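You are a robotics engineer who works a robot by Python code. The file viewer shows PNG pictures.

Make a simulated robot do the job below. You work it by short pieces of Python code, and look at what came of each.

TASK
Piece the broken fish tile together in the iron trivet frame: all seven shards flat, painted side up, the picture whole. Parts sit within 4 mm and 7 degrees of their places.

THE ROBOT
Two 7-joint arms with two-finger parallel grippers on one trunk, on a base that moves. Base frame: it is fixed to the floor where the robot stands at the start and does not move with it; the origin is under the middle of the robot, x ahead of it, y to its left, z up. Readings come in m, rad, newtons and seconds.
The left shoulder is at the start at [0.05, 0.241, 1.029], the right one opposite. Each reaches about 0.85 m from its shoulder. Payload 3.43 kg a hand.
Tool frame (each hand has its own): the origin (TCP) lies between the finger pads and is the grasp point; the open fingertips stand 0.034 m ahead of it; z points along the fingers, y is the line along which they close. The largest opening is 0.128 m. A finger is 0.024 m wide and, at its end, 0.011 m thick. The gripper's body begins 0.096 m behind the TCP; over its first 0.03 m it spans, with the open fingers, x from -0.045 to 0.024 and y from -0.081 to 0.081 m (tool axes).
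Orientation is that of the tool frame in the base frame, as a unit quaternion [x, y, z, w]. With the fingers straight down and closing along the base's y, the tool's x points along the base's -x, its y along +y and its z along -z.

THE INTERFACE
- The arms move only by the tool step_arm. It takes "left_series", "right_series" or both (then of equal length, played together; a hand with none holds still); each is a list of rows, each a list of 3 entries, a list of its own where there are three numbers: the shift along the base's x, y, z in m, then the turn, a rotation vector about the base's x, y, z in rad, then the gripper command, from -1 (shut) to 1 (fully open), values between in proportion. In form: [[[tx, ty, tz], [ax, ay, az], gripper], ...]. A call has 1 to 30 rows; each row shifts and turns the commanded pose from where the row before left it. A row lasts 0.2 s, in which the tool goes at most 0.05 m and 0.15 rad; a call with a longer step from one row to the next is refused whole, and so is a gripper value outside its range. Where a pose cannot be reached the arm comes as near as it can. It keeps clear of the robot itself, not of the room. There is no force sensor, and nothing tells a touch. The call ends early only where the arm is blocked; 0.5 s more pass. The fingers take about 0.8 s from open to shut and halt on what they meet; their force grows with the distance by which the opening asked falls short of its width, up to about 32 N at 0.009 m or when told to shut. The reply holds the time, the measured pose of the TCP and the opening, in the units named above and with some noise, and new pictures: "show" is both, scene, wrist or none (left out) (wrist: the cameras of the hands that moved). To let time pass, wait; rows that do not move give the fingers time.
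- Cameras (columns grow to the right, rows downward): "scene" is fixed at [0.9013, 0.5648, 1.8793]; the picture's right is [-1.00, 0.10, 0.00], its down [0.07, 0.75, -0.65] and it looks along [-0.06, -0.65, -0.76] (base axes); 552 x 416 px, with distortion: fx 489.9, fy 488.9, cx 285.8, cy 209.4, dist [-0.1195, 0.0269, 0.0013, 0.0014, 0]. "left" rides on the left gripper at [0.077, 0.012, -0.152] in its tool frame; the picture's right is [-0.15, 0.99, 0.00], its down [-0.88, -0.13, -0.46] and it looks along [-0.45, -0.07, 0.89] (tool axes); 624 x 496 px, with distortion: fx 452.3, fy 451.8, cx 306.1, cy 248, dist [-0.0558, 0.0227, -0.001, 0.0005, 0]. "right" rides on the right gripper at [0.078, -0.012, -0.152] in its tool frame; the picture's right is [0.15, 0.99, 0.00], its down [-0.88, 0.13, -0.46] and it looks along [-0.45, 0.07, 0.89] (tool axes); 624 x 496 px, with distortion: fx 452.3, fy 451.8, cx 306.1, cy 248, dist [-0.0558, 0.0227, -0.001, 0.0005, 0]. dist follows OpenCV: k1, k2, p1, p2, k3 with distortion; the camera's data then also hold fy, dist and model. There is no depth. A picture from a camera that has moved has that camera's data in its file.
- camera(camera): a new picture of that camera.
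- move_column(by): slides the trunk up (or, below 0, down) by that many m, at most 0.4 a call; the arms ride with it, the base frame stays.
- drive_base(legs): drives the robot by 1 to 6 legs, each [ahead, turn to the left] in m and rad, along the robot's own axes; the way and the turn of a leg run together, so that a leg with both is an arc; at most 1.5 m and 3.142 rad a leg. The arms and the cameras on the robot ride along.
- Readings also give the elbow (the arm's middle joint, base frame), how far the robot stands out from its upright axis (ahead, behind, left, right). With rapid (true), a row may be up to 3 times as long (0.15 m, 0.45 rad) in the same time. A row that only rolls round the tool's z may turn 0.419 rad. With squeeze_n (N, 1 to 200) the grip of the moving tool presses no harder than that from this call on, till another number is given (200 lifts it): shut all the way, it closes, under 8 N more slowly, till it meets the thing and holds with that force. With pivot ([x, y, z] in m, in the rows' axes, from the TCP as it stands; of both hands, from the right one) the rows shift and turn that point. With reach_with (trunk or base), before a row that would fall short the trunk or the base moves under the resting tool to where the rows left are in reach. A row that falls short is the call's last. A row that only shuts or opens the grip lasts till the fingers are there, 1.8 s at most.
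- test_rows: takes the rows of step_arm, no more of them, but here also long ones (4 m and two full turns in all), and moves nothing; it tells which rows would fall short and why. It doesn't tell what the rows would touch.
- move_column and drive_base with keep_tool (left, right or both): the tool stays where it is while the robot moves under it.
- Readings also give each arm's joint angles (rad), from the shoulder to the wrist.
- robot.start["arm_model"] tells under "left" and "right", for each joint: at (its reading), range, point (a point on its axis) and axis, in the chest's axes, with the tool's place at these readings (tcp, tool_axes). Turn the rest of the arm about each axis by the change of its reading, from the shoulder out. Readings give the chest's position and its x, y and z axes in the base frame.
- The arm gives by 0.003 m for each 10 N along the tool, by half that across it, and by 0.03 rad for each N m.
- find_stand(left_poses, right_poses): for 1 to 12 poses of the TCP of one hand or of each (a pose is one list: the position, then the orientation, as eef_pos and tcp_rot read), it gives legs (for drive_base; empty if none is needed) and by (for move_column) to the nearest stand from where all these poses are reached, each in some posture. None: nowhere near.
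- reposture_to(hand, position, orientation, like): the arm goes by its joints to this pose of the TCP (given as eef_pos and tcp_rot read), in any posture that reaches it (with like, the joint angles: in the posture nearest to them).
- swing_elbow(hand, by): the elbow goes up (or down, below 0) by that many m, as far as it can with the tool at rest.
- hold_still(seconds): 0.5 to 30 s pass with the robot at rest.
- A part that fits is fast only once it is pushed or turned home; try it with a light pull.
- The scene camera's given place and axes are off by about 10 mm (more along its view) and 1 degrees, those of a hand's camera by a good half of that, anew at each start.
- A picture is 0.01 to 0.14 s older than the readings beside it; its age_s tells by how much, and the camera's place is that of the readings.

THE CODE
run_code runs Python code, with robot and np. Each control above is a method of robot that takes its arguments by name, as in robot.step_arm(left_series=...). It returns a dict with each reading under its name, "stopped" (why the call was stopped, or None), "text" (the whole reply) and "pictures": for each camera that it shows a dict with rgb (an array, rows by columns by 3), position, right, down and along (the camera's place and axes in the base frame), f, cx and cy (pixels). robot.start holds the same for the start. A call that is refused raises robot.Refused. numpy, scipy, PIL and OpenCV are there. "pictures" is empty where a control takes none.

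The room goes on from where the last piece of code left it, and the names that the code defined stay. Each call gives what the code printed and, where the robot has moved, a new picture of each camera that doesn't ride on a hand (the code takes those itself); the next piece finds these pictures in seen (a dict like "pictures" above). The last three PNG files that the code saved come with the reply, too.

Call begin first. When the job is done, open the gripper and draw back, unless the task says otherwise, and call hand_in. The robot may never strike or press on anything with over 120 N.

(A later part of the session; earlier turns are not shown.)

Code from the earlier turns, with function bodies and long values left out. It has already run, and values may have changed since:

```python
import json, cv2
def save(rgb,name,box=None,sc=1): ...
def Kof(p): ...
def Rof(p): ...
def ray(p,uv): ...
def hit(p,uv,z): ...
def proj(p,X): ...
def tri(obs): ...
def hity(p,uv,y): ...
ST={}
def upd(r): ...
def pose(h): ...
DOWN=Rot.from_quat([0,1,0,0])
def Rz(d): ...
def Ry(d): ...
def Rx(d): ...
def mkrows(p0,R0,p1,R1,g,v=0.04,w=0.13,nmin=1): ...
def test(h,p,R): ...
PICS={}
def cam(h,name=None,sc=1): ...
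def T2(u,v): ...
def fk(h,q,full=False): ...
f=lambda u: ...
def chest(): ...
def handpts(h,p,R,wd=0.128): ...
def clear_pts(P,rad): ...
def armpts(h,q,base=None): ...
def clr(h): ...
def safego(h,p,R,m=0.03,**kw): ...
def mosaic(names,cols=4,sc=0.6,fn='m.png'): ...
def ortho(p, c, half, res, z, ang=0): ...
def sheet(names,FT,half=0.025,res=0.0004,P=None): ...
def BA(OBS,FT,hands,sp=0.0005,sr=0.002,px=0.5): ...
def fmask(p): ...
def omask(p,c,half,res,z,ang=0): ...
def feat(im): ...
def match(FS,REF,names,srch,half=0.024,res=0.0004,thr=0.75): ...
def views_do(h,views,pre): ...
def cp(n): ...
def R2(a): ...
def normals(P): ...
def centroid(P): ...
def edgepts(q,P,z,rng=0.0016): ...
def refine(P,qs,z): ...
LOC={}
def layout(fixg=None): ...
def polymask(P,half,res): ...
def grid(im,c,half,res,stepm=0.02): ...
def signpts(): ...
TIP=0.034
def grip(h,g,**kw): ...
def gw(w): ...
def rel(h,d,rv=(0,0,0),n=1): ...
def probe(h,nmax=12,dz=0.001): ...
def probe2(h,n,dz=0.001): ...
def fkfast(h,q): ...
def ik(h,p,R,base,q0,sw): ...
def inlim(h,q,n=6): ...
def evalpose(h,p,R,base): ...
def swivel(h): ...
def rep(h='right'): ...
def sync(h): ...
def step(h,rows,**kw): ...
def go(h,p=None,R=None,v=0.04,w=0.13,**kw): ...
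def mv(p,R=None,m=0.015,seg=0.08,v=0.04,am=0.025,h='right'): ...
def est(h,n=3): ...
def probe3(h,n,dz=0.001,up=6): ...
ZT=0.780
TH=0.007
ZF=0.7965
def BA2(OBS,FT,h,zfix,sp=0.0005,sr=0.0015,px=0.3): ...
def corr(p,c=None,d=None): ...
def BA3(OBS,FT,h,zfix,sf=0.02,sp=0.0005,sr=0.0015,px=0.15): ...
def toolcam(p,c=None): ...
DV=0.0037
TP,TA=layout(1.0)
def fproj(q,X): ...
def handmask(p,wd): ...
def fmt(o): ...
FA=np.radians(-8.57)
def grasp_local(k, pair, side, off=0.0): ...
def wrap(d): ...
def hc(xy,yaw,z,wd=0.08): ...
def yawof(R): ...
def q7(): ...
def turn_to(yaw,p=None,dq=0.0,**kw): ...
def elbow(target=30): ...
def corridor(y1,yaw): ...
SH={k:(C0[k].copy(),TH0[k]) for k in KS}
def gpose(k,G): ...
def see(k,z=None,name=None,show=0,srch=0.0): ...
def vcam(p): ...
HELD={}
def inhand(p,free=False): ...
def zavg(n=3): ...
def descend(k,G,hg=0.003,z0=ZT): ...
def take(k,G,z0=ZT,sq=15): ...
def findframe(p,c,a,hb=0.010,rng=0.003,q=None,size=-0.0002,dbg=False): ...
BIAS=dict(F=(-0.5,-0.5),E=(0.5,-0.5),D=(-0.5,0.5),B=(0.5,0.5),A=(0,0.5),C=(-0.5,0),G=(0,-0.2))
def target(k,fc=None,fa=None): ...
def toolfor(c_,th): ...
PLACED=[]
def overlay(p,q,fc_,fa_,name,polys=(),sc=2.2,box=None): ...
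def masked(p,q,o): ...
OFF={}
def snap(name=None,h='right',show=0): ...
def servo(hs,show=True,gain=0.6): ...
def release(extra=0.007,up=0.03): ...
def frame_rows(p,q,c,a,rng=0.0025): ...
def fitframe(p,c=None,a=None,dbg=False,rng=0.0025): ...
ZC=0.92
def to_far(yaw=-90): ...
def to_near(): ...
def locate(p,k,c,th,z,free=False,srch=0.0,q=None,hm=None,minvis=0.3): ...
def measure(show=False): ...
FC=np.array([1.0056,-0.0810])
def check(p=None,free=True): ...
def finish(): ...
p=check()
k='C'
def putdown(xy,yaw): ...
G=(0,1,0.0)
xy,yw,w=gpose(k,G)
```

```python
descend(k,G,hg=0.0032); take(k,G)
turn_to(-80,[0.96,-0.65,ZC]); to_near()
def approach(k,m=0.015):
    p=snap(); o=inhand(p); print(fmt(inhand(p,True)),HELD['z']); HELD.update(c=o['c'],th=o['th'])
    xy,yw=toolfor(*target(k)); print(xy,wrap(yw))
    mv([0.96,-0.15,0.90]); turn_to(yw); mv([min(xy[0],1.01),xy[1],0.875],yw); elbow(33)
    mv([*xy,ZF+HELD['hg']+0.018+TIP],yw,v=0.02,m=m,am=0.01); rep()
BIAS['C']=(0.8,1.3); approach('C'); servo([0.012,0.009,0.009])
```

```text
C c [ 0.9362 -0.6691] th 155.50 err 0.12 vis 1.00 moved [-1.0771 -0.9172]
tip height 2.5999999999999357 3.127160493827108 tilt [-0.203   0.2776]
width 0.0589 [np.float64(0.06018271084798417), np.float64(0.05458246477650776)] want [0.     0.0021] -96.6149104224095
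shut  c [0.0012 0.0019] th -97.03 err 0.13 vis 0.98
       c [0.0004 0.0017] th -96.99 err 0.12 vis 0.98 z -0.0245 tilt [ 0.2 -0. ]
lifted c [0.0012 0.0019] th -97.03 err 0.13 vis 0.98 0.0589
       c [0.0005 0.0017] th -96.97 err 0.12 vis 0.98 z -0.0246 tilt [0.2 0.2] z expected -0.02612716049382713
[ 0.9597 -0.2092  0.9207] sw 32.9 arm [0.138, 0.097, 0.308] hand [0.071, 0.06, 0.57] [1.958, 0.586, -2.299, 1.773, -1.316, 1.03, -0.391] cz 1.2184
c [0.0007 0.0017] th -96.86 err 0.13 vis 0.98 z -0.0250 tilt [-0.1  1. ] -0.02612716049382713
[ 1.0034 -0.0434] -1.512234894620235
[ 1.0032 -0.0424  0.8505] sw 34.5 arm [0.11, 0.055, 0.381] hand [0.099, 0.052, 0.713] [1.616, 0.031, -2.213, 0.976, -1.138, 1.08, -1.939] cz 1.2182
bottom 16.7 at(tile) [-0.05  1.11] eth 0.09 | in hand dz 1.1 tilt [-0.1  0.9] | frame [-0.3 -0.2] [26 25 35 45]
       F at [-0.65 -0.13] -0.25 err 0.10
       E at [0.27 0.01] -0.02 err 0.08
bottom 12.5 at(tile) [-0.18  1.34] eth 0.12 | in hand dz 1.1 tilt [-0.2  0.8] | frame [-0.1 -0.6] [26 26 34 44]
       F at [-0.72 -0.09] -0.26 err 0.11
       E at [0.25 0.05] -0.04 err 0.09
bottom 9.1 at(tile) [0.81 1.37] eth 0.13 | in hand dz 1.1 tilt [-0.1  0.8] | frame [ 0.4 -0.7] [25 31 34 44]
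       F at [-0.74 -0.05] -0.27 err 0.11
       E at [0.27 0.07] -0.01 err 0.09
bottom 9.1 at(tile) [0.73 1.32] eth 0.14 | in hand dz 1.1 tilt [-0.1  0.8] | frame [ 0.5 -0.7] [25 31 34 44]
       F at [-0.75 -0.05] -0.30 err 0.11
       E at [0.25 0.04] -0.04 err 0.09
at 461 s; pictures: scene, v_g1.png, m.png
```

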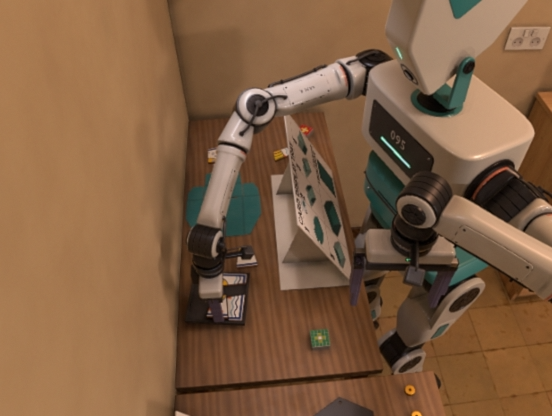

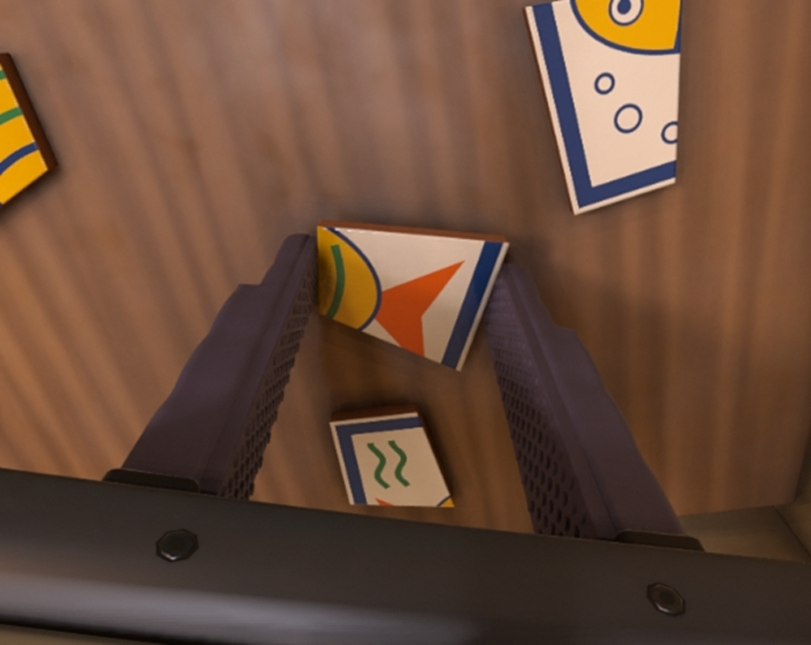

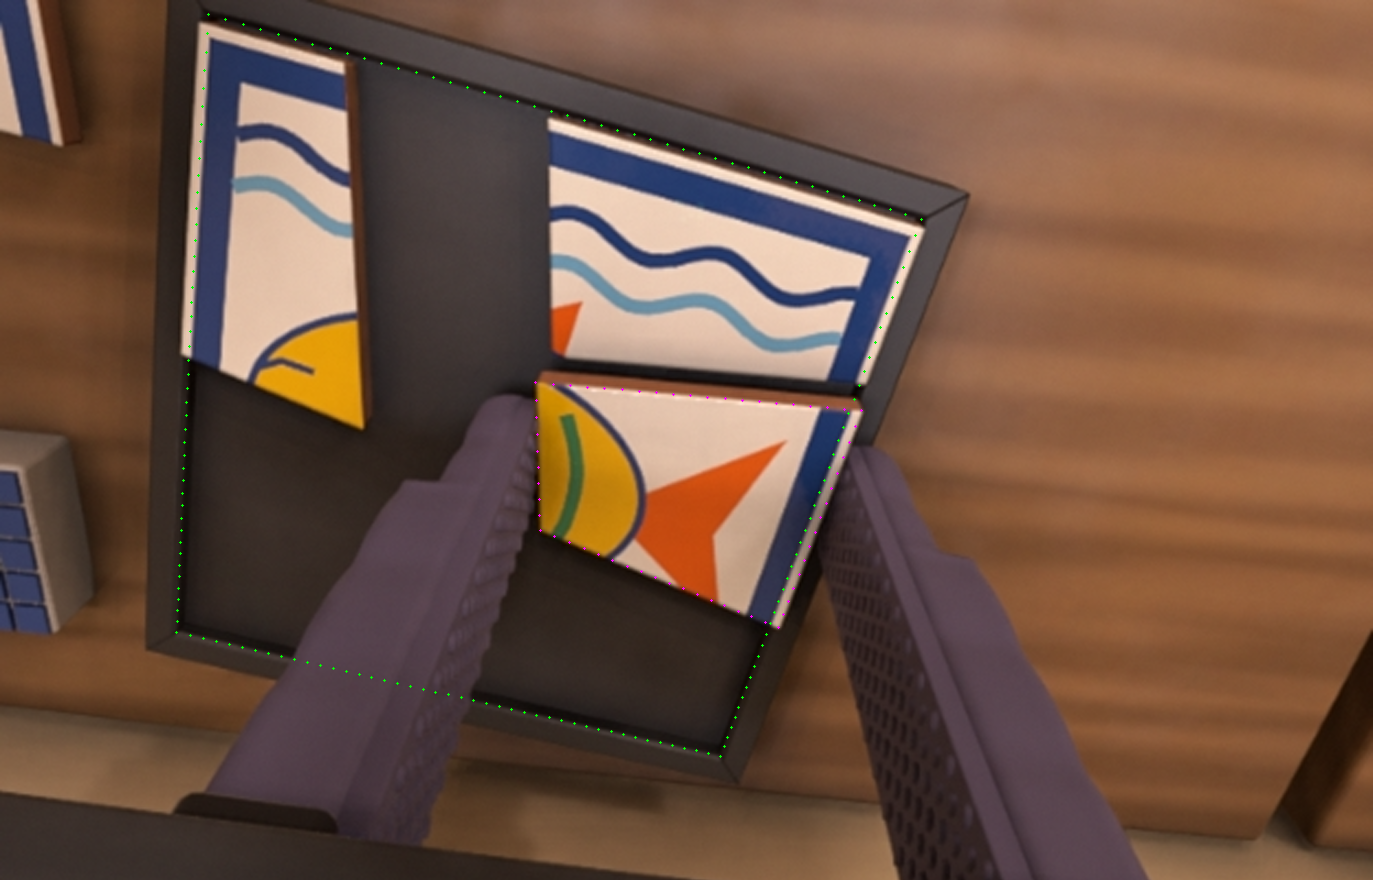

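```python
def adoptz(dz):
    HELD['z']+=dz; HELD['hg']-=dz; o=inhand(PICS['m']); HELD.update(c=o['c'],th=o['th'])
adoptz(0.0012)
servo([0.0065,0.004,0.0026],show=False)
BIAS['C']=(-0.6,-0.7)
servo([0.0024,0.0022],gain=0.8)
```

```text
bottom 10.3 at(tile) [0.91 0.72] eth 0.09 | in hand dz -0.1 tilt [-0.1  0.7] | frame [ 0.5 -0.7] [25 31 34 44]
       F at [-0.73 -0.08] -0.28 err 0.11
       E at [0.26 0.04] -0.02 err 0.09
bottom 6.6 at(tile) [0.94 1.74] eth 0.06 | in hand dz -0.0 tilt [-0.1  0.7] | frame [ 0.6 -0.4] [26 30 32 44]
       F at [-0.7 -0.1] -0.25 err 0.11
       E at [0.27 0.04] -0.03 err 0.09
bottom 4.4 at(tile) [0.91 1.65] eth 0.03 | in hand dz -0.0 tilt [-0.1  0.6] | frame [ 0.1 -0.5] [25 30 33 44]
       F at [-0.67 -0.08] -0.26 err 0.11
       E at [0.29 0.06] -0.03 err 0.10
bottom 2.3 at(tile) [0.79 1.14] eth 0.03 | in hand dz -0.0 tilt [-0.1  0.6] | frame [-0.  0.] [24 30 33 44]
       F at [-0.65 -0.08] -0.28 err 0.11
       E at [0.3  0.03] -0.01 err 0.09
bottom 2.3 at(tile) [0.79 1.15] eth 0.04 | in hand dz -0.0 tilt [-0.1  0.6] | frame [-0.  -0.1] [25 30 33 44]
       F at [-0.65 -0.08] -0.29 err 0.12
       E at [0.31 0.03] -0.01 err 0.10
bottom 2.3 at(tile) [ 0.11 -0.82] eth -0.38 | in hand dz 0.0 tilt [-0.1  0.6] | frame [-0.5  0.3] [21 31 36 45]
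       F at [-0.7  -0.07] -0.27 err 0.11
       E at [0.26 0.06] -0.04 err 0.10
bottom 2.1 at(tile) [-0.89 -0.91] eth 0.12 | in hand dz 0.0 tilt [-0.1  0.5] | frame [ 0.6 -0.4] [22 31 35 45]
       F at [-0.69 -0.15] -0.27 err 0.11
       E at [ 0.2  -0.02] -0.08 err 0.09
at 468 s; pictures: scene, m.png
```

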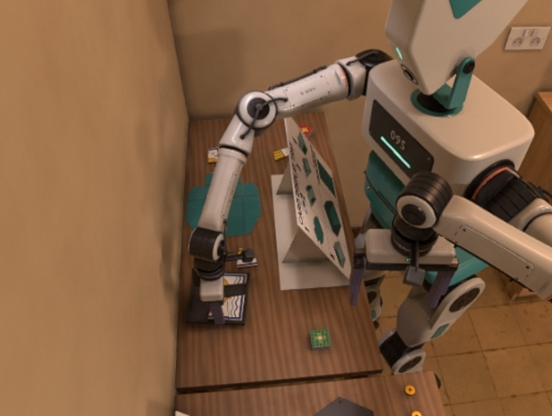

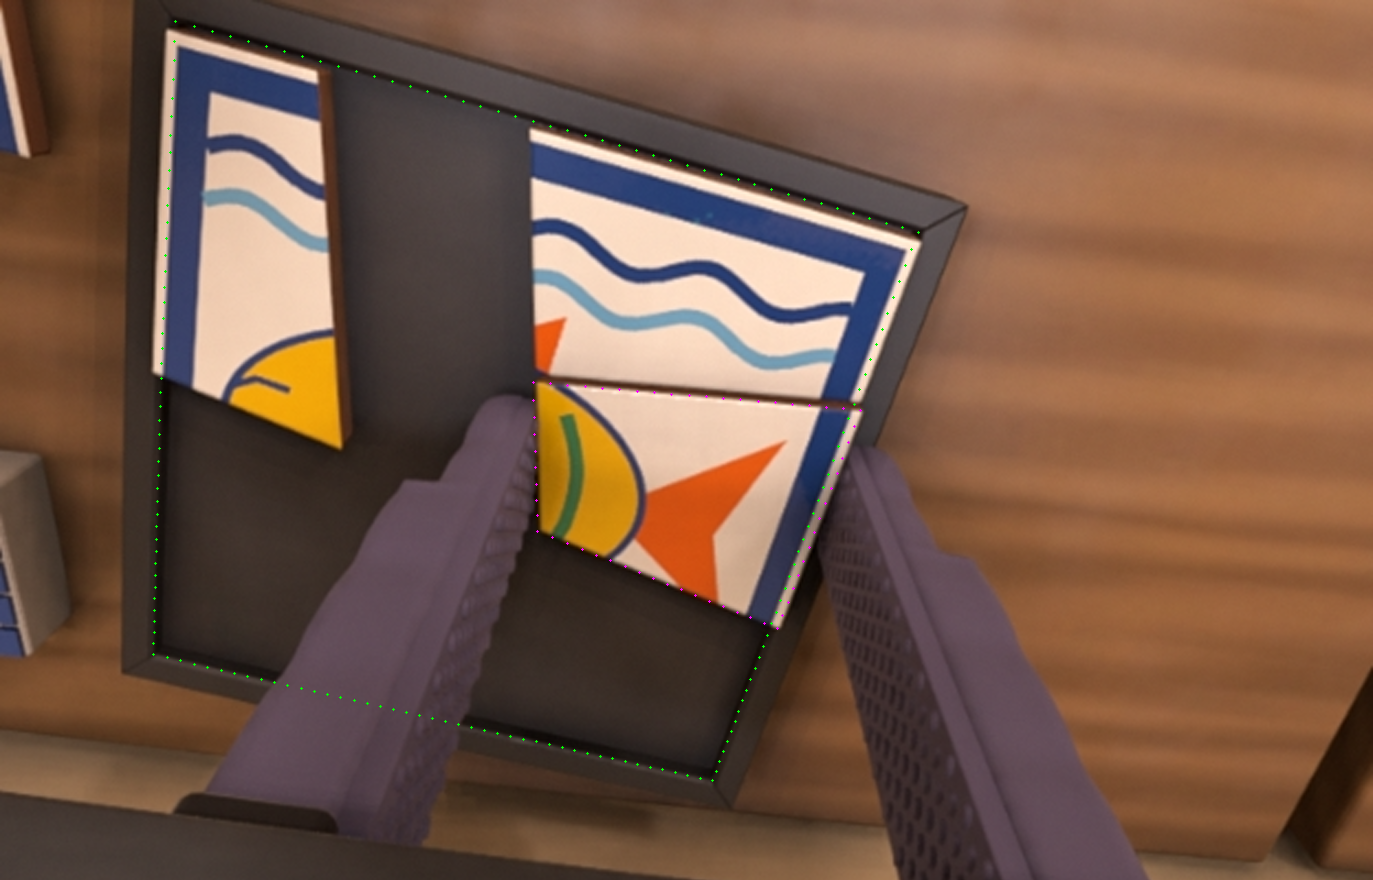

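```python
finish(); grip('right',gw(0.10)); p=check(); save(p['rgb'],'t1.png',sc=1.5)
k='D';G=(0,1,0.008); xy,yw,w=gpose(k,G); print(xy,wrap(yw),w,clear_pts(*handpts('right',np.r_[xy,ZT+TIP],Rz(yw)*DOWN,0.06)))
grip('right',gw(w+0.018)); to_far(); turn_to(yw,[0.93,-0.70,0.89]); mv([*(xy+[0,0.01]),0.86],yw); rep(); see(k,name='t',show=1.3);
```

```text
frame [ 0.5 -0.4] 0.08 [22 34 35 45]
F [-0.68 -0.14] -0.27 deg err 0.11 vis 1.00 dz -0.4 tilt [-0.  -0.2]
E [ 0.21 -0.01] -0.08 deg err 0.09 vis 1.00 dz -0.2 tilt [-0.1 -0.3]
C [-0.6  -1.04] -0.08 deg err 0.13 vis 1.00 dz -0.1 tilt [-0.1  0.3]
frame [ 1.4 -1. ] 0.12 [31 45 34 36]
F [-0.69 -0.17] -0.28 deg err 0.09 vis 1.00 dz -0.3 tilt [-0.1 -0.2]
E [ 0.23 -0.07] -0.04 deg err 0.08 vis 1.00 dz -0.2 tilt [-0.2 -0.4]
C [-0.59 -1.06] -0.09 deg err 0.12 vis 1.00 dz -0.1 tilt [-0.1  0.4]
[ 0.9127 -0.7525] -85.53637562400588 0.0428804185054339 {'sign': 0.164, 'wx': 0.11, 'wy': 0.033}
[ 0.9614 -0.6492  0.92  ] sw 3.5 arm [0.15, 0.095, 0.069] hand [0.115, 0.058, 0.13] [1.878, 1.752, -2.016, 1.611, -1.628, 1.433, -1.515] cz 1.2188
[ 0.9133 -0.7425  0.8618] sw 9.4 arm [0.175, 0.143, 0.046] hand [0.144, 0.109, 0.044] [1.827, 1.881, -2.094, 1.44, -1.616, 1.288, -1.71] cz 1.213
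D c [ 0.9146 -0.759 ] th -0.96 err 0.08 vis 1.00 moved [0.4647 1.3661]
at 488 s; pictures: scene, t1.png, v_t.png
```

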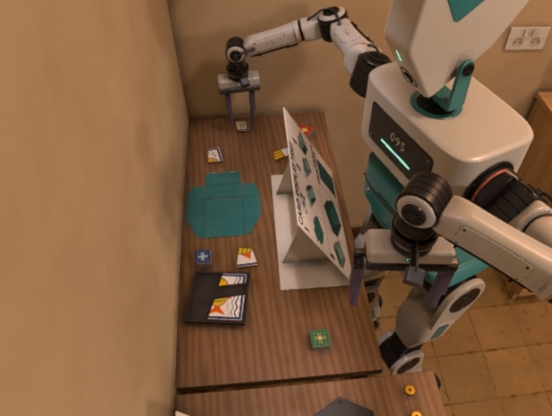

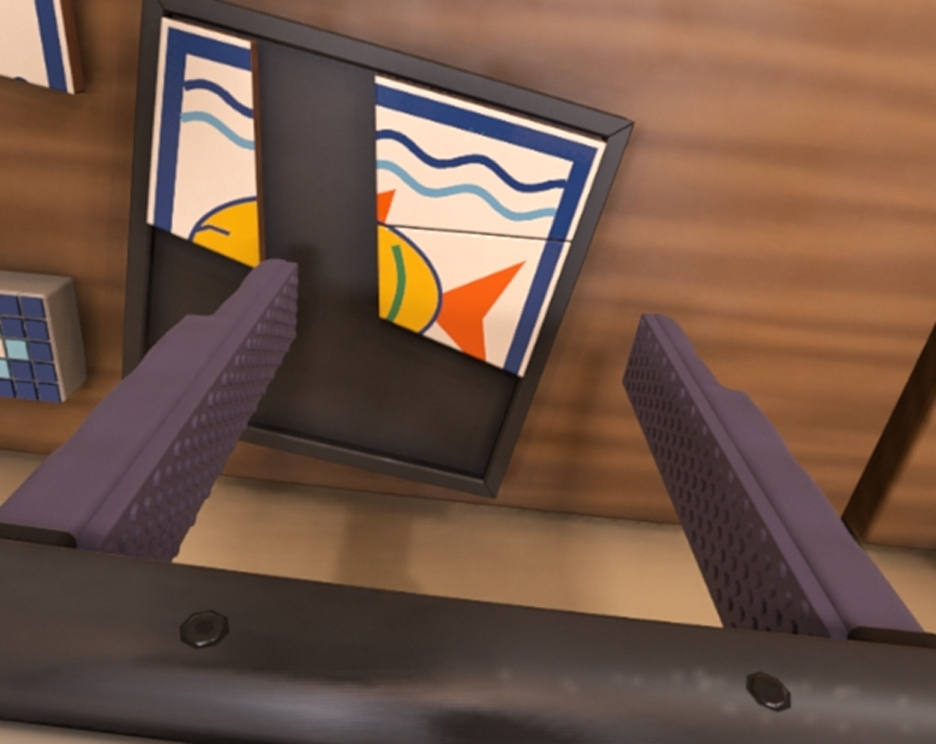

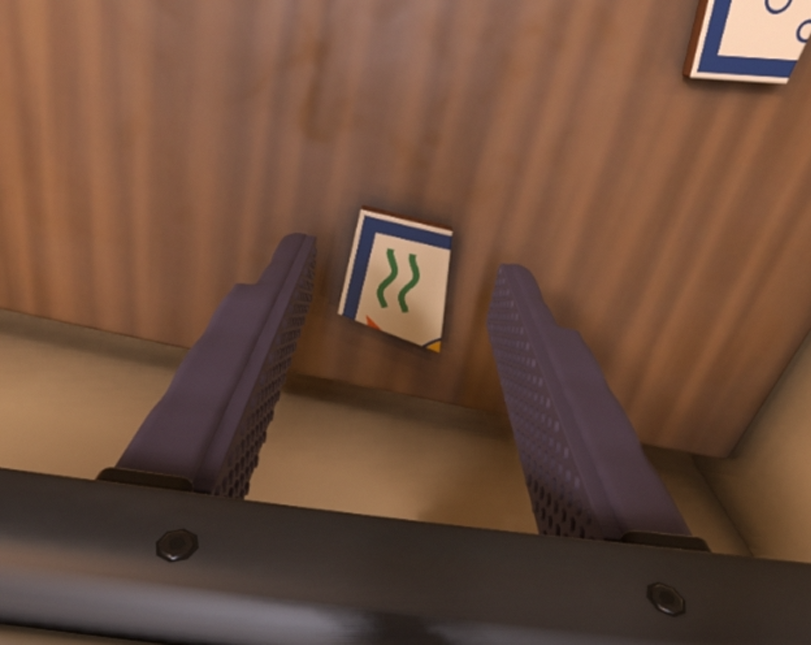

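```python
descend(k,G,hg=0.0025); rep(); take(k,G)
putdown([0.92,-0.66],-86)
G=(0,-1,0.006); xy,yw,w=gpose(k,G); print(xy,wrap(yw),w); grip('right',gw(w+0.014)); turn_to(yw,[*xy,0.86]); rep(); see(k,name='t',show=1.3);
```

```text
D c [ 0.9139 -0.7603] th -0.90 err 0.10 vis 1.00 moved [-0.7526 -1.2444]
tip height 0.9999999999998899 2.1880864885456264 tilt [0.1556 0.1683]
[ 0.9143 -0.7507  0.815 ] sw 23.1 arm [0.172, 0.144, 0.036] hand [0.163, 0.109, 0.035] [1.74, 1.785, -2.253, 1.326, -1.468, 1.059, -1.772] cz 1.2186
width 0.0415 [np.float64(0.038520795273309094), np.float64(0.0428804185054339)] want [0.008  0.0008] 84.6263581168396
shut  c [0.0092 0.0008] th 84.65 err 0.11 vis 0.98
       c [0.009  0.0007] th 84.60 err 0.11 vis 0.98 z -0.0246 tilt [-0.  -0.3]
lifted c [0.0092 0.0008] th 84.65 err 0.11 vis 0.98 0.0415
       c [0.009  0.0007] th 84.60 err 0.11 vis 0.98 z -0.0246 tilt [-0.1 -0.3] z expected -0.025188086488545647
c [0.0089 0.0007] th 84.60 err 0.12 vis 0.98 z -0.0244 tilt [-0.2 -0.3]
D c [ 0.9217 -0.6687] th -1.50 err 0.11 vis 1.00 moved [-0.2351 -0.1119]
[ 0.9212 -0.6747] 93.87473232272953 0.04542353205750671
[ 0.9224 -0.6757  0.8603] sw 13.3 arm [0.137, 0.135, 0.064] hand [0.128, 0.102, 0.052] [1.682, 1.831, -2.032, 1.628, -1.618, 1.218, 1.672] cz 1.2153
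D c [ 0.9215 -0.6686] th -1.62 err 0.28 vis 1.00 moved [-0.2193  0.0586]
at 512 s; pictures: scene, v_g1.png, v_t.png
```

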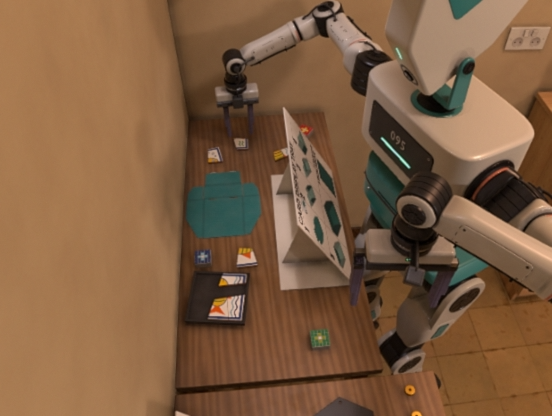

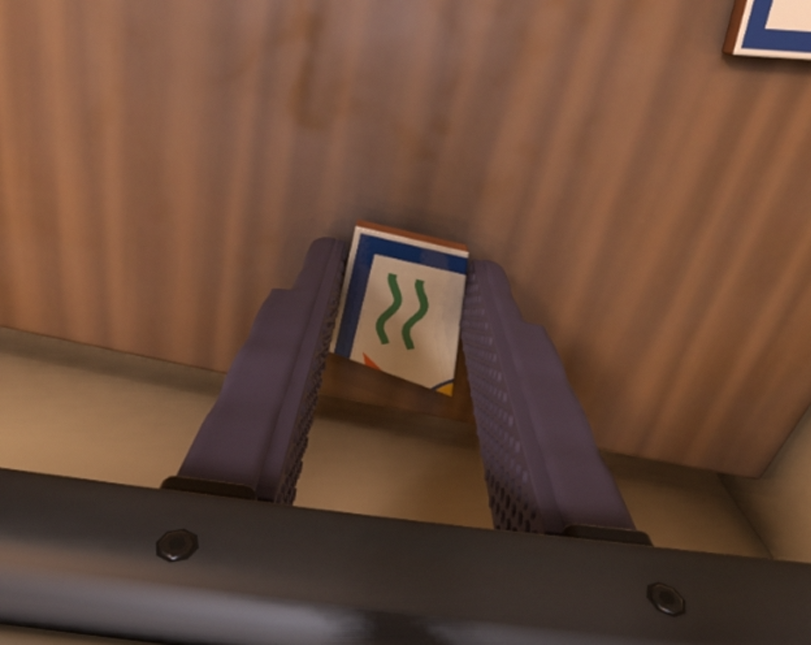

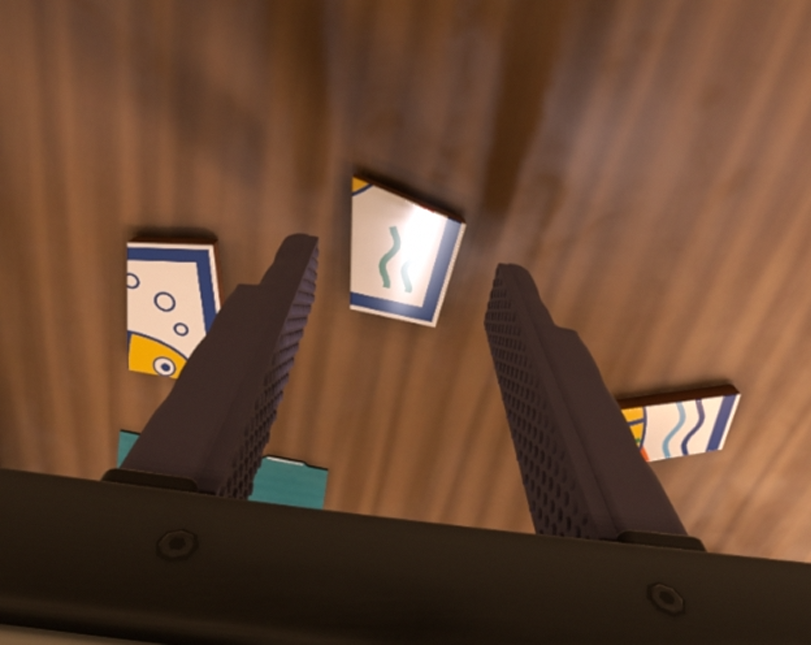

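```python
descend(k,G,hg=0.0035); take(k,G,sq=20)
turn_to(-80,[0.96,-0.65,ZC]); to_near()
BIAS['D']=(0.8,-0.7); approach('D',m=0.007); servo([0.012,0.009,0.009])
```

```text
D c [ 0.9211 -0.6689] th -1.24 err 0.28 vis 1.00 moved [-0.3625 -0.294 ]
tip height 3.9999999999998925 3.9604350247721687 tilt [-0.0901  0.2399]
width 0.0442 [np.float64(0.04542353205750671), np.float64(0.0410639088253819)] want [ 0.006  -0.0008] -95.37364188316042
shut  c [ 0.0077 -0.0008] th -95.97 err 0.24 vis 0.99
       c [ 0.0073 -0.0009] th -95.78 err 0.24 vis 0.99 z -0.0258 tilt [-1.4  0.7]
lifted c [ 0.0077 -0.0008] th -95.96 err 0.24 vis 0.99 0.0442
       c [ 0.0073 -0.0009] th -95.77 err 0.24 vis 0.99 z -0.0258 tilt [-1.3  0.7] z expected -0.02696043502477219
[ 0.9605 -0.2113  0.9213] sw 34.1 arm [0.137, 0.098, 0.308] hand [0.071, 0.059, 0.568] [1.981, 0.581, -2.323, 1.782, -1.304, 1.014, -0.393] cz 1.2157
c [ 0.0075 -0.0009] th -95.90 err 0.10 vis 0.99 z -0.0266 tilt [-0.9  0.3] -0.02696043502477219
[ 1.0427 -0.0426] -2.581881685736164
[ 1.0436 -0.0421  0.8494] sw 30.6 arm [0.086, 0.011, 0.38] hand [0.139, 0.009, 0.713] [1.515, -0.038, -2.147, 0.649, -1.121, 1.194, -2.135] cz 1.2195
bottom 15.7 at(tile) [-0.08 -0.51] eth -0.51 | in hand dz 0.4 tilt [-1.3  0.3] | frame [0.5 0.5] [30 28  0 31]
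       F at [-0.56 -0.61] -0.04 err 0.13
       E at [ 0.37 -0.17] 0.11 err 0.09
       C at [-0.63 -1.54] 0.16 err 0.13
bottom 12.9 at(tile) [ 0.53 -0.32] eth 0.36 | in hand dz 0.4 tilt [-1.3  0.3] | frame [-0.4  0.2] [31 29  0 32]
       F at [-0.73  0.16] -0.38 err 0.12
       E at [0.08 0.08] -0.19 err 0.09
       C at [-0.6 -0.8] -0.14 err 0.13
bottom 8.2 at(tile) [0.78 0.7 ] eth 0.23 | in hand dz 0.4 tilt [-1.3  0.3] | frame [-1.4  0.1] [31 28  0 32]
       F at [-0.92  1.2 ] -0.77 err 0.13
       E at [-0.2   0.49] -0.56 err 0.10
       C at [-0.52  0.22] -0.52 err 0.14
bottom 8.4 at(tile) [0.88 0.86] eth 0.24 | in hand dz 0.4 tilt [-1.3  0.3] | frame [-1.3  0.2] [31 28  0 32]
       F at [-0.93  1.16] -0.75 err 0.13
       E at [-0.19  0.46] -0.59 err 0.09
       C at [-0.53  0.19] -0.51 err 0.14
at 550 s; pictures: scene, v_g1.png, m.png
```

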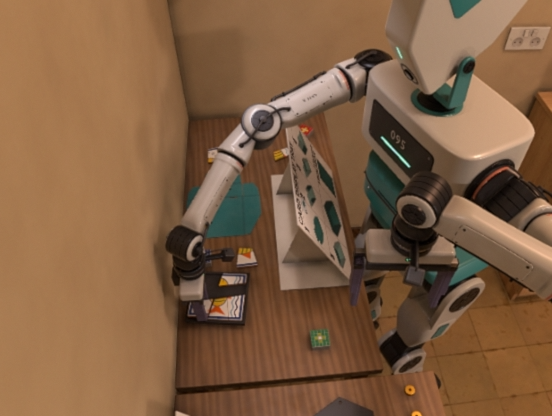

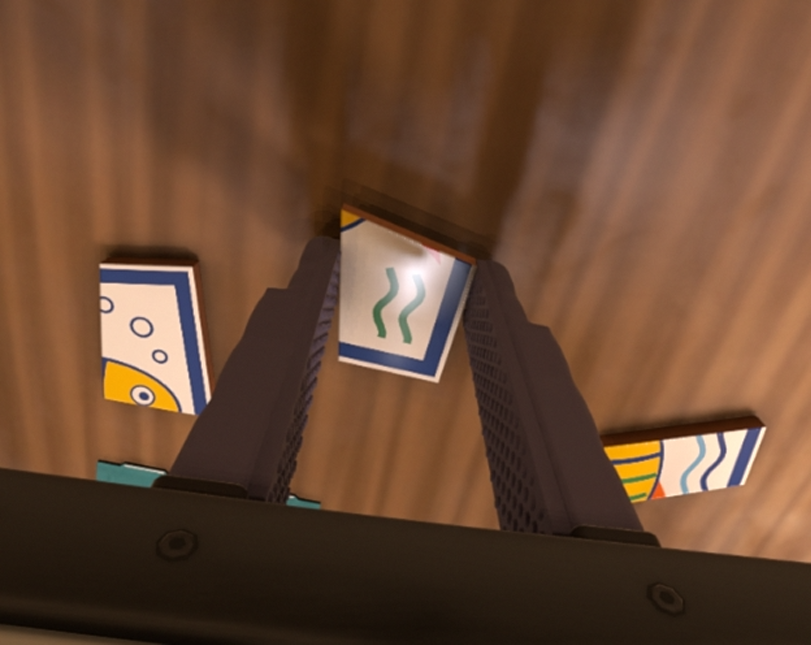

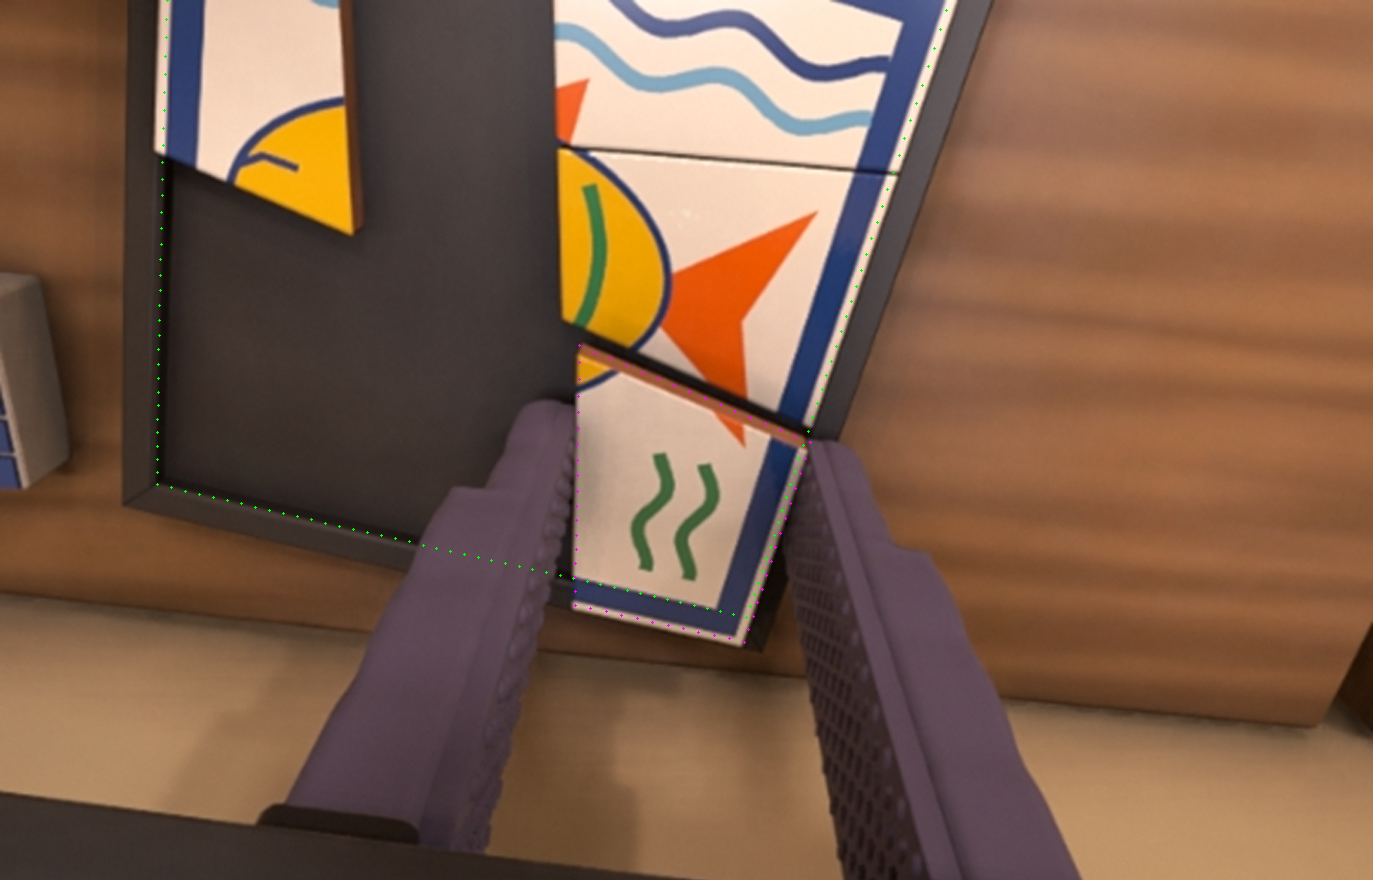

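```python
_hm0=handmask
def handmask(p,wd,held=True):
    m=_hm0(p,wd)
    if held and p.get('heldpoly') is not None:
        t=np.zeros_like(m); cv2.fillConvexPoly(t,p['heldpoly'],255); m[cv2.dilate(t,np.ones((7,7),np.uint8))>0]=0
    return m
def inhand(p,free=False):
    return locate(p,HELD['k'],HELD['c'],HELD['th'],HELD['z'],free=free,q=vcam(p),hm=handmask(p,p['wd'],False))
_snap1=snap
def snap(name=None,h='right',show=0):
    p=_snap1(name,h,show)
    if HELD and 'z' in HELD:
        Pw=HELD['c']+LOC[HELD['k']]@R2(HELD['th']).T; q=vcam(p)
        p['heldpoly']=cv2.convexHull(np.vstack([fproj(q,np.c_[Pw,np.full(4,HELD['z']-d_)]) for d_ in(0,0.008)]).round().astype(np.int32))
    return p
def release(extra=0.007,up=0.03):
    w=ST['right_gripper_width']; grip('right',gw(w+extra)); robot.hold_still(seconds=0.5); p=snap('rel'); p['heldpoly']=None; rel('right',[0,0,0.006],n=2); rel('right',[0,0,up-0.006],n=2)
adoptz(0.0004); measure(True); fitframe(PICS['m'],dbg=True);
```

```text
bottom 9.2 at(tile) [ 0.57 -0.58] eth -0.24 | in hand dz 0.0 tilt [-1.3  0.3] | frame [-0.6 -0. ] [17 27  0 32]
       F at [-0.67  0.06] -0.29 err 0.12
       E at [0.21 0.12] -0.08 err 0.09
       C at [-0.58 -0.86] -0.07 err 0.14
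[-0.57 -0.02] ang -8.45 dz -1.05 [(0, 0, 17, 0.01), (1, 0, 27, 0.0), (3, 0, 32, 0.0)]
at 550 s; pictures: scene, m.png
```

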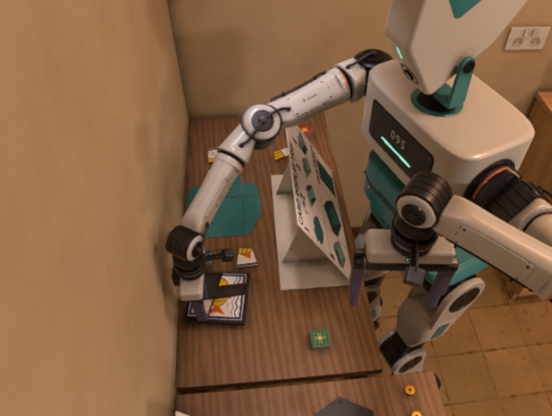

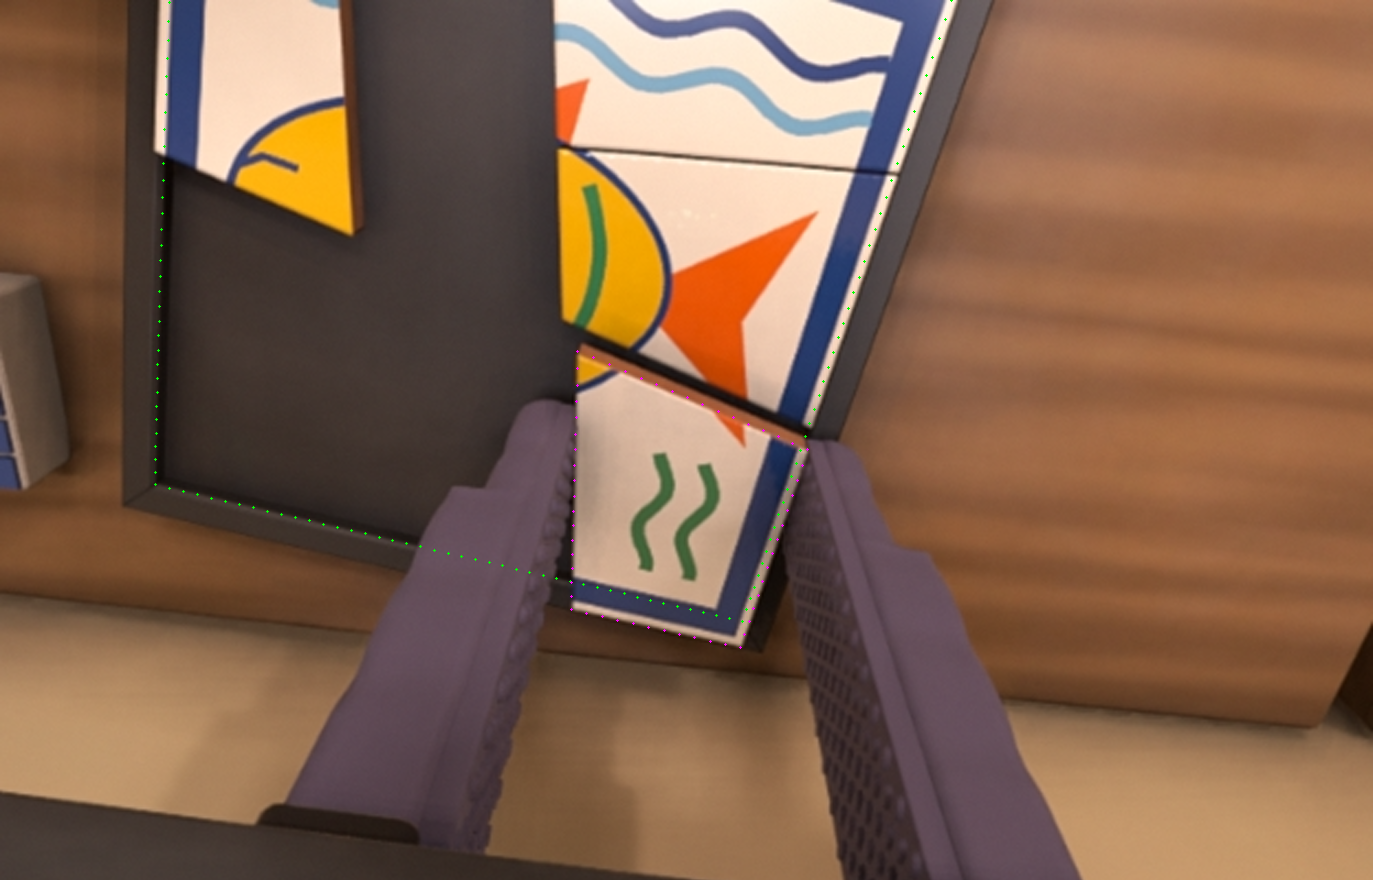

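```python
BIAS['D']=(0.9,-0.6)
servo([0.007,0.0045,0.002],show=False)
BIAS['D']=(-0.7,0.1)
servo([0.0015,0.0015],gain=0.8)
```

```text
bottom 10.3 at(tile) [ 0.7  -1.66] eth -0.30 | in hand dz 0.0 tilt [-1.3  0.3] | frame [-0.1 -0.9] [18 27  0 32]
       F at [-0.61 -0.15] -0.25 err 0.12
       E at [ 0.21 -0.03] -0.11 err 0.09
       C at [-0.57 -1.07] -0.01 err 0.13
bottom 6.4 at(tile) [ 1.17 -0.81] eth -0.31 | in hand dz 0.0 tilt [-1.4  0.3] | frame [ 0.6 -0.2] [18 27  0 31]
       F at [-0.67 -0.19] -0.25 err 0.13
       E at [ 0.2  -0.04] -0.05 err 0.10
       C at [-0.63 -1.13] -0.01 err 0.14
bottom 4.2 at(tile) [ 1.4 -0.3] eth 0.28 | in hand dz 0.0 tilt [-1.4  0.3] | frame [-1.  0.] [18 28  0 32]
       F at [-0.65  0.03] -0.29 err 0.12
       E at [0.21 0.08] -0.11 err 0.10
       C at [-0.56 -0.9 ] -0.06 err 0.14
bottom 1.9 at(tile) [ 1.24 -0.39] eth -0.25 | in hand dz -0.0 tilt [-1.4  0.3] | frame [-1.1 -0.6] [17 27  0 32]
       F at [-0.66  0.1 ] -0.29 err 0.12
       E at [0.21 0.16] -0.07 err 0.10
       C at [-0.57 -0.85] -0.07 err 0.14
bottom 1.9 at(tile) [ 1.26 -0.35] eth -0.25 | in hand dz 0.0 tilt [-1.4  0.3] | frame [-1.2 -0.5] [17 27  0 32]
       F at [-0.67  0.07] -0.27 err 0.12
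       E at [0.22 0.17] -0.05 err 0.10
       C at [-0.58 -0.87] -0.05 err 0.14
bottom 1.7 at(tile) [-0.72  0.51] eth 0.25 | in hand dz -0.0 tilt [-1.4  0.3] | frame [-0.9  0. ] [18 26  0 31]
       F at [-0.61 -0.  ] -0.22 err 0.13
       E at [0.25 0.09] -0.00 err 0.10
       C at [-0.55 -0.94] -0.01 err 0.14
bottom 1.4 at(tile) [-0.81  0.41] eth -0.22 | in hand dz -0.0 tilt [-1.5  0.3] | frame [ 0.4 -0.3] [19 26  0 31]
       F at [-0.67 -0.02] -0.24 err 0.13
       E at [0.19 0.06] -0.05 err 0.10
       C at [-0.59 -0.98] -0.04 err 0.14
at 556 s; pictures: scene, m.png
```

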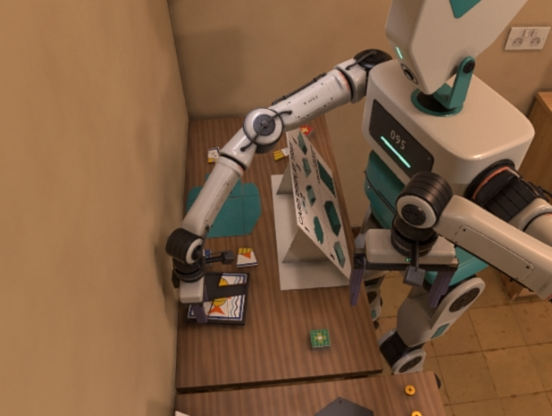

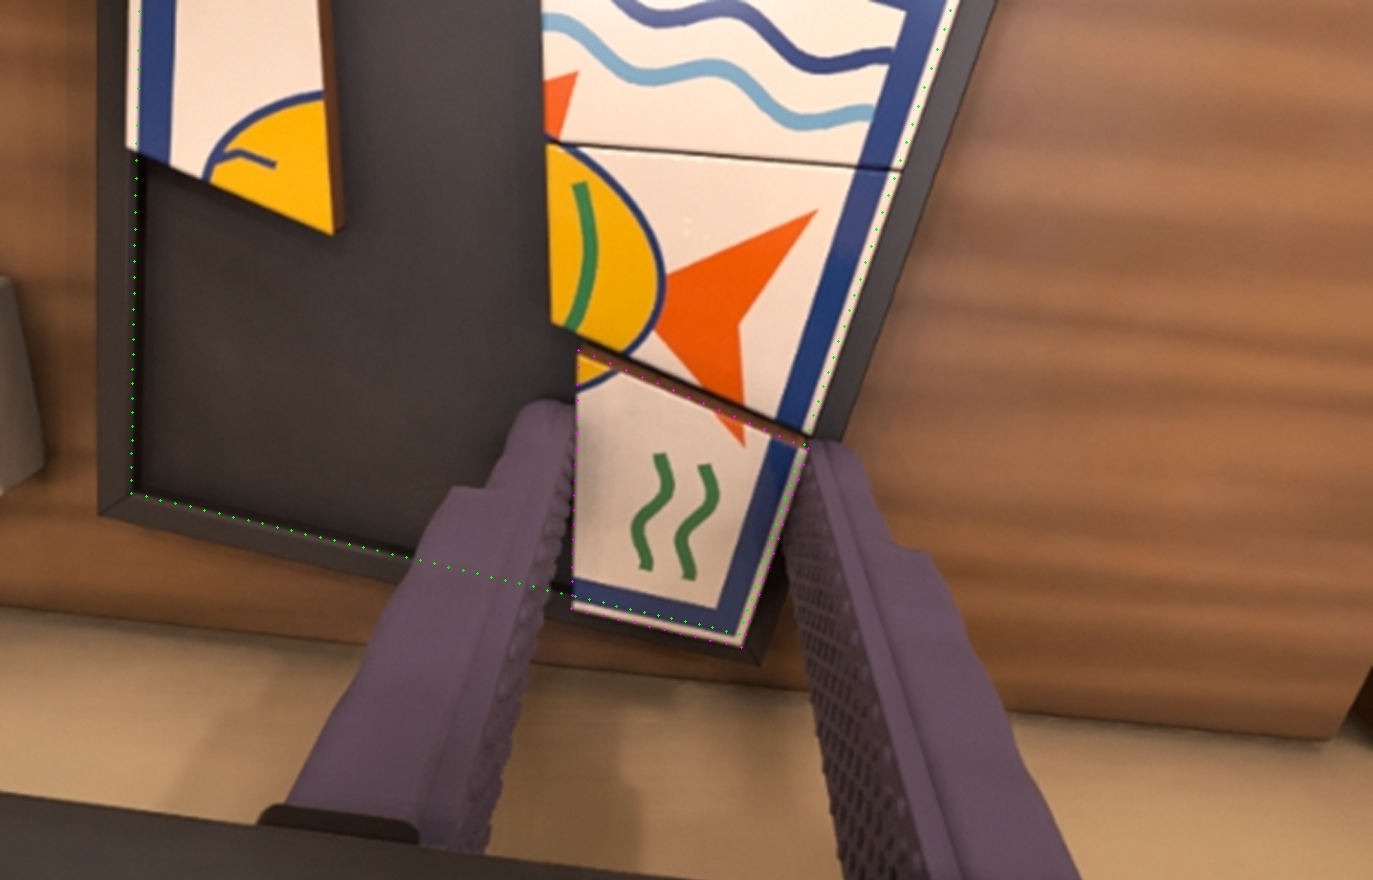

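```python
def mvback(): 
    p0,_=est('right'); mv([min(p0[0],0.99),p0[1],0.88],m=0.005,am=0.01)
finish(); mvback(); grip('right',gw(0.10)); p=check(); save(p['rgb'],'t1.png',sc=1.5)
k='B';G=(0,1,0.0); xy,yw,w=gpose(k,G); print(xy,wrap(yw),w,clear_pts(*handpts('right',np.r_[xy,ZT+TIP],Rz(yw)*DOWN,0.06)))
grip('right',gw(w+0.016)); to_far(); turn_to(yw,[0.98,-0.63,0.89]); mv([*(xy+[-0.01,0]),0.86],yw,m=0.008); rep(); see(k,name='t',show=1.3);
```

```text
frame [ 0.4 -0.3] 0.03 [31 30  0 31]
F [-0.67 -0.03] -0.26 deg err 0.13 vis 0.62 dz -0.8 tilt [-0.2  0.3]
E [0.18 0.03] -0.08 deg err 0.10 vis 0.51 dz -3.9 tilt [ 1.1 -1.8]
C [-0.59 -0.99] -0.06 deg err 0.14 vis 1.00 dz -0.4 tilt [0.1 1.1]
D [-0.68  0.24] 0.41 deg err 0.10 vis 1.00 dz -0.5 tilt [-0.3 -0.1]
frame [-0.4 -0.3] 0.08 [33 45 45 31]
F [-0.72 -0.04] -0.28 deg err 0.08 vis 1.00 dz -0.3 tilt [-0.  -0.1]
E [0.26 0.06] -0.06 deg err 0.07 vis 0.95 dz -0.2 tilt [-0.  -0.1]
C [-0.61 -0.91] -0.11 deg err 0.10 vis 1.00 dz -0.2 tilt [-0.2  0.5]
D [-0.66  0.33] 0.36 deg err 0.07 vis 1.00 dz -0.1 tilt [-0.3 -0.2]
[ 1.0117 -0.6215] -84.29650078696297 0.04333027864832692 {'sign': 0.173, 'wx': 0.01, 'wy': 0.164}
[ 0.9601 -0.6507  0.9203] sw 3.0 arm [0.148, 0.099, 0.069] hand [0.114, 0.06, 0.128] [1.871, 1.765, -2.0, 1.621, -1.635, 1.436, -1.518] cz 1.2167
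[ 1.0045 -0.6227  0.86  ] sw 18.4 arm [0.127, 0.053, 0.094] hand [0.151, 0.017, 0.163] [1.735, 1.515, -2.142, 1.449, -1.517, 1.173, -1.398] cz 1.2167
B c [ 1.0113 -0.6219] th -169.24 err 0.09 vis 1.00 moved [-0.1011 -0.3683]
at 577 s; pictures: scene, t1.png, v_t.png
```

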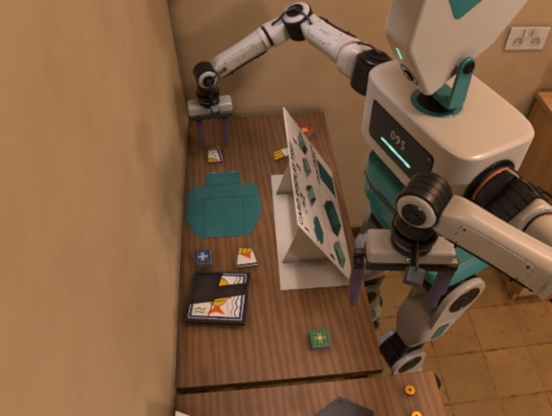

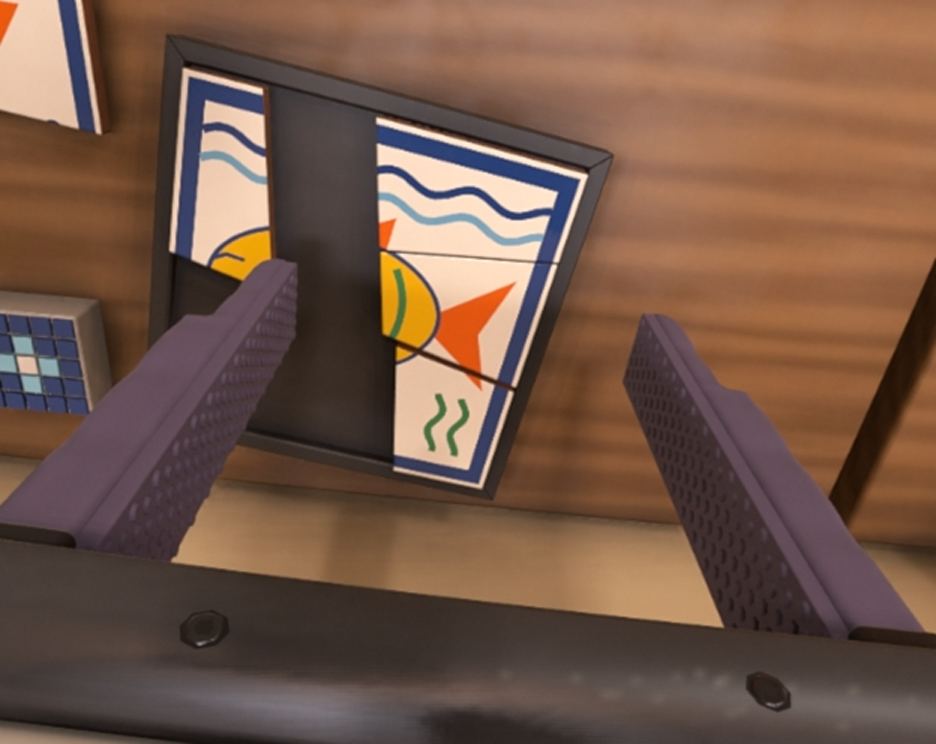

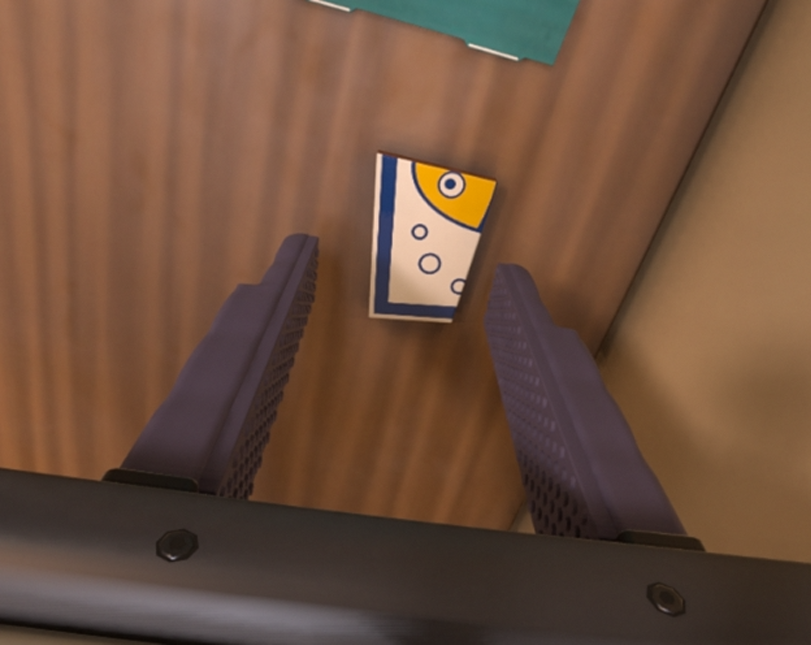

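```python
descend(k,G,hg=0.0035); take(k,G,sq=20)
mv([0.98,-0.63,0.88],m=0.006); turn_to(-80,[0.96,-0.65,ZC]); to_near()
BIAS['B']=(-0.8,0.05); approach('B',m=0.007); servo([0.012,0.009,0.009])
```

```text
B c [ 1.0108 -0.6216] th -169.19 err 0.11 vis 1.00 moved [-0.5092  0.266 ]
tip height 3.5999999999999366 3.7509924613201573 tilt [ 0.085  -0.0768]
width 0.0424 [np.float64(0.04333027864832692), np.float64(0.039446408475305964)] want [-0.     -0.0004] -85.00113419907612
shut  c [ 0.001  -0.0009] th -85.24 err 0.12 vis 0.99
       c [ 0.0009 -0.0009] th -85.25 err 0.12 vis 0.99 z -0.0265 tilt [-0.1 -0.1]
lifted c [ 0.001  -0.0009] th -85.25 err 0.12 vis 0.99 0.0424
       c [ 0.0009 -0.0009] th -85.25 err 0.12 vis 0.99 z -0.0265 tilt [-0.2 -0.1] z expected -0.026750992461320178
[ 0.9626 -0.2108  0.9192] sw 32.0 arm [0.14, 0.094, 0.307] hand [0.074, 0.057, 0.569] [1.934, 0.588, -2.281, 1.761, -1.332, 1.04, -0.393] cz 1.2208
c [ 0.0009 -0.0009] th -85.26 err 0.12 vis 0.99 z -0.0265 tilt [-0.2 -0.5] -0.026750992461320178
[ 1.0296 -0.1292] -13.333437875137435
[ 1.0287 -0.1304  0.8501] sw 31.0 arm [0.116, 0.027, 0.38] hand [0.119, 0.015, 0.618] [1.634, 0.295, -2.18, 1.18, -1.255, 1.059, -1.772] cz 1.2203
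bottom 16.5 at(tile) [ 1.36 -0.72] eth 0.19 | in hand dz 0.1 tilt [-0.3 -0.3] | frame [0.1 0.1] [14 29  0 17]
       F at [-0.6 -0.1] -0.30 err 0.11
       E at [0.36 0.  ] -0.05 err 0.11
       C at [-0.51 -1.01] -0.07 err 0.13
       D at [-0.63  0.31] 0.40 err 0.08
bottom 11.3 at(tile) [-0.53 -0.61] eth 0.22 | in hand dz 0.1 tilt [-0.3 -0.3] | frame [-0.9 -1.5] [14 36  0 23]
       F at [-0.67 -0.01] -0.31 err 0.12
       E at [0.29 0.09] -0.06 err 0.12
       C at [-0.55 -0.92] -0.11 err 0.14
       D at [-0.62  0.34] 0.37 err 0.08
bottom 9.1 at(tile) [-0.46 -0.58] eth 0.18 | in hand dz 0.1 tilt [-0.3 -0.3] | frame [-0.6 -0.3] [13 37  0 23]
       F at [-0.57 -0.06] -0.27 err 0.13
       E at [0.4  0.09] 0.02 err 0.12
       C at [-0.49 -0.97] -0.05 err 0.14
       D at [-0.6   0.31] 0.45 err 0.08
bottom 8.9 at(tile) [-0.52  0.35] eth -0.28 | in hand dz 0.1 tilt [-0.3 -0.3] | frame [-0.3 -0.8] [14 35  0 23]
       F at [-0.63 -0.04] -0.31 err 0.11
       E at [0.35 0.05] -0.07 err 0.12
       C at [-0.52 -0.94] -0.09 err 0.14
       D at [-0.58  0.33] 0.40 err 0.08
at 607 s; pictures: scene, v_g1.png, m.png
```

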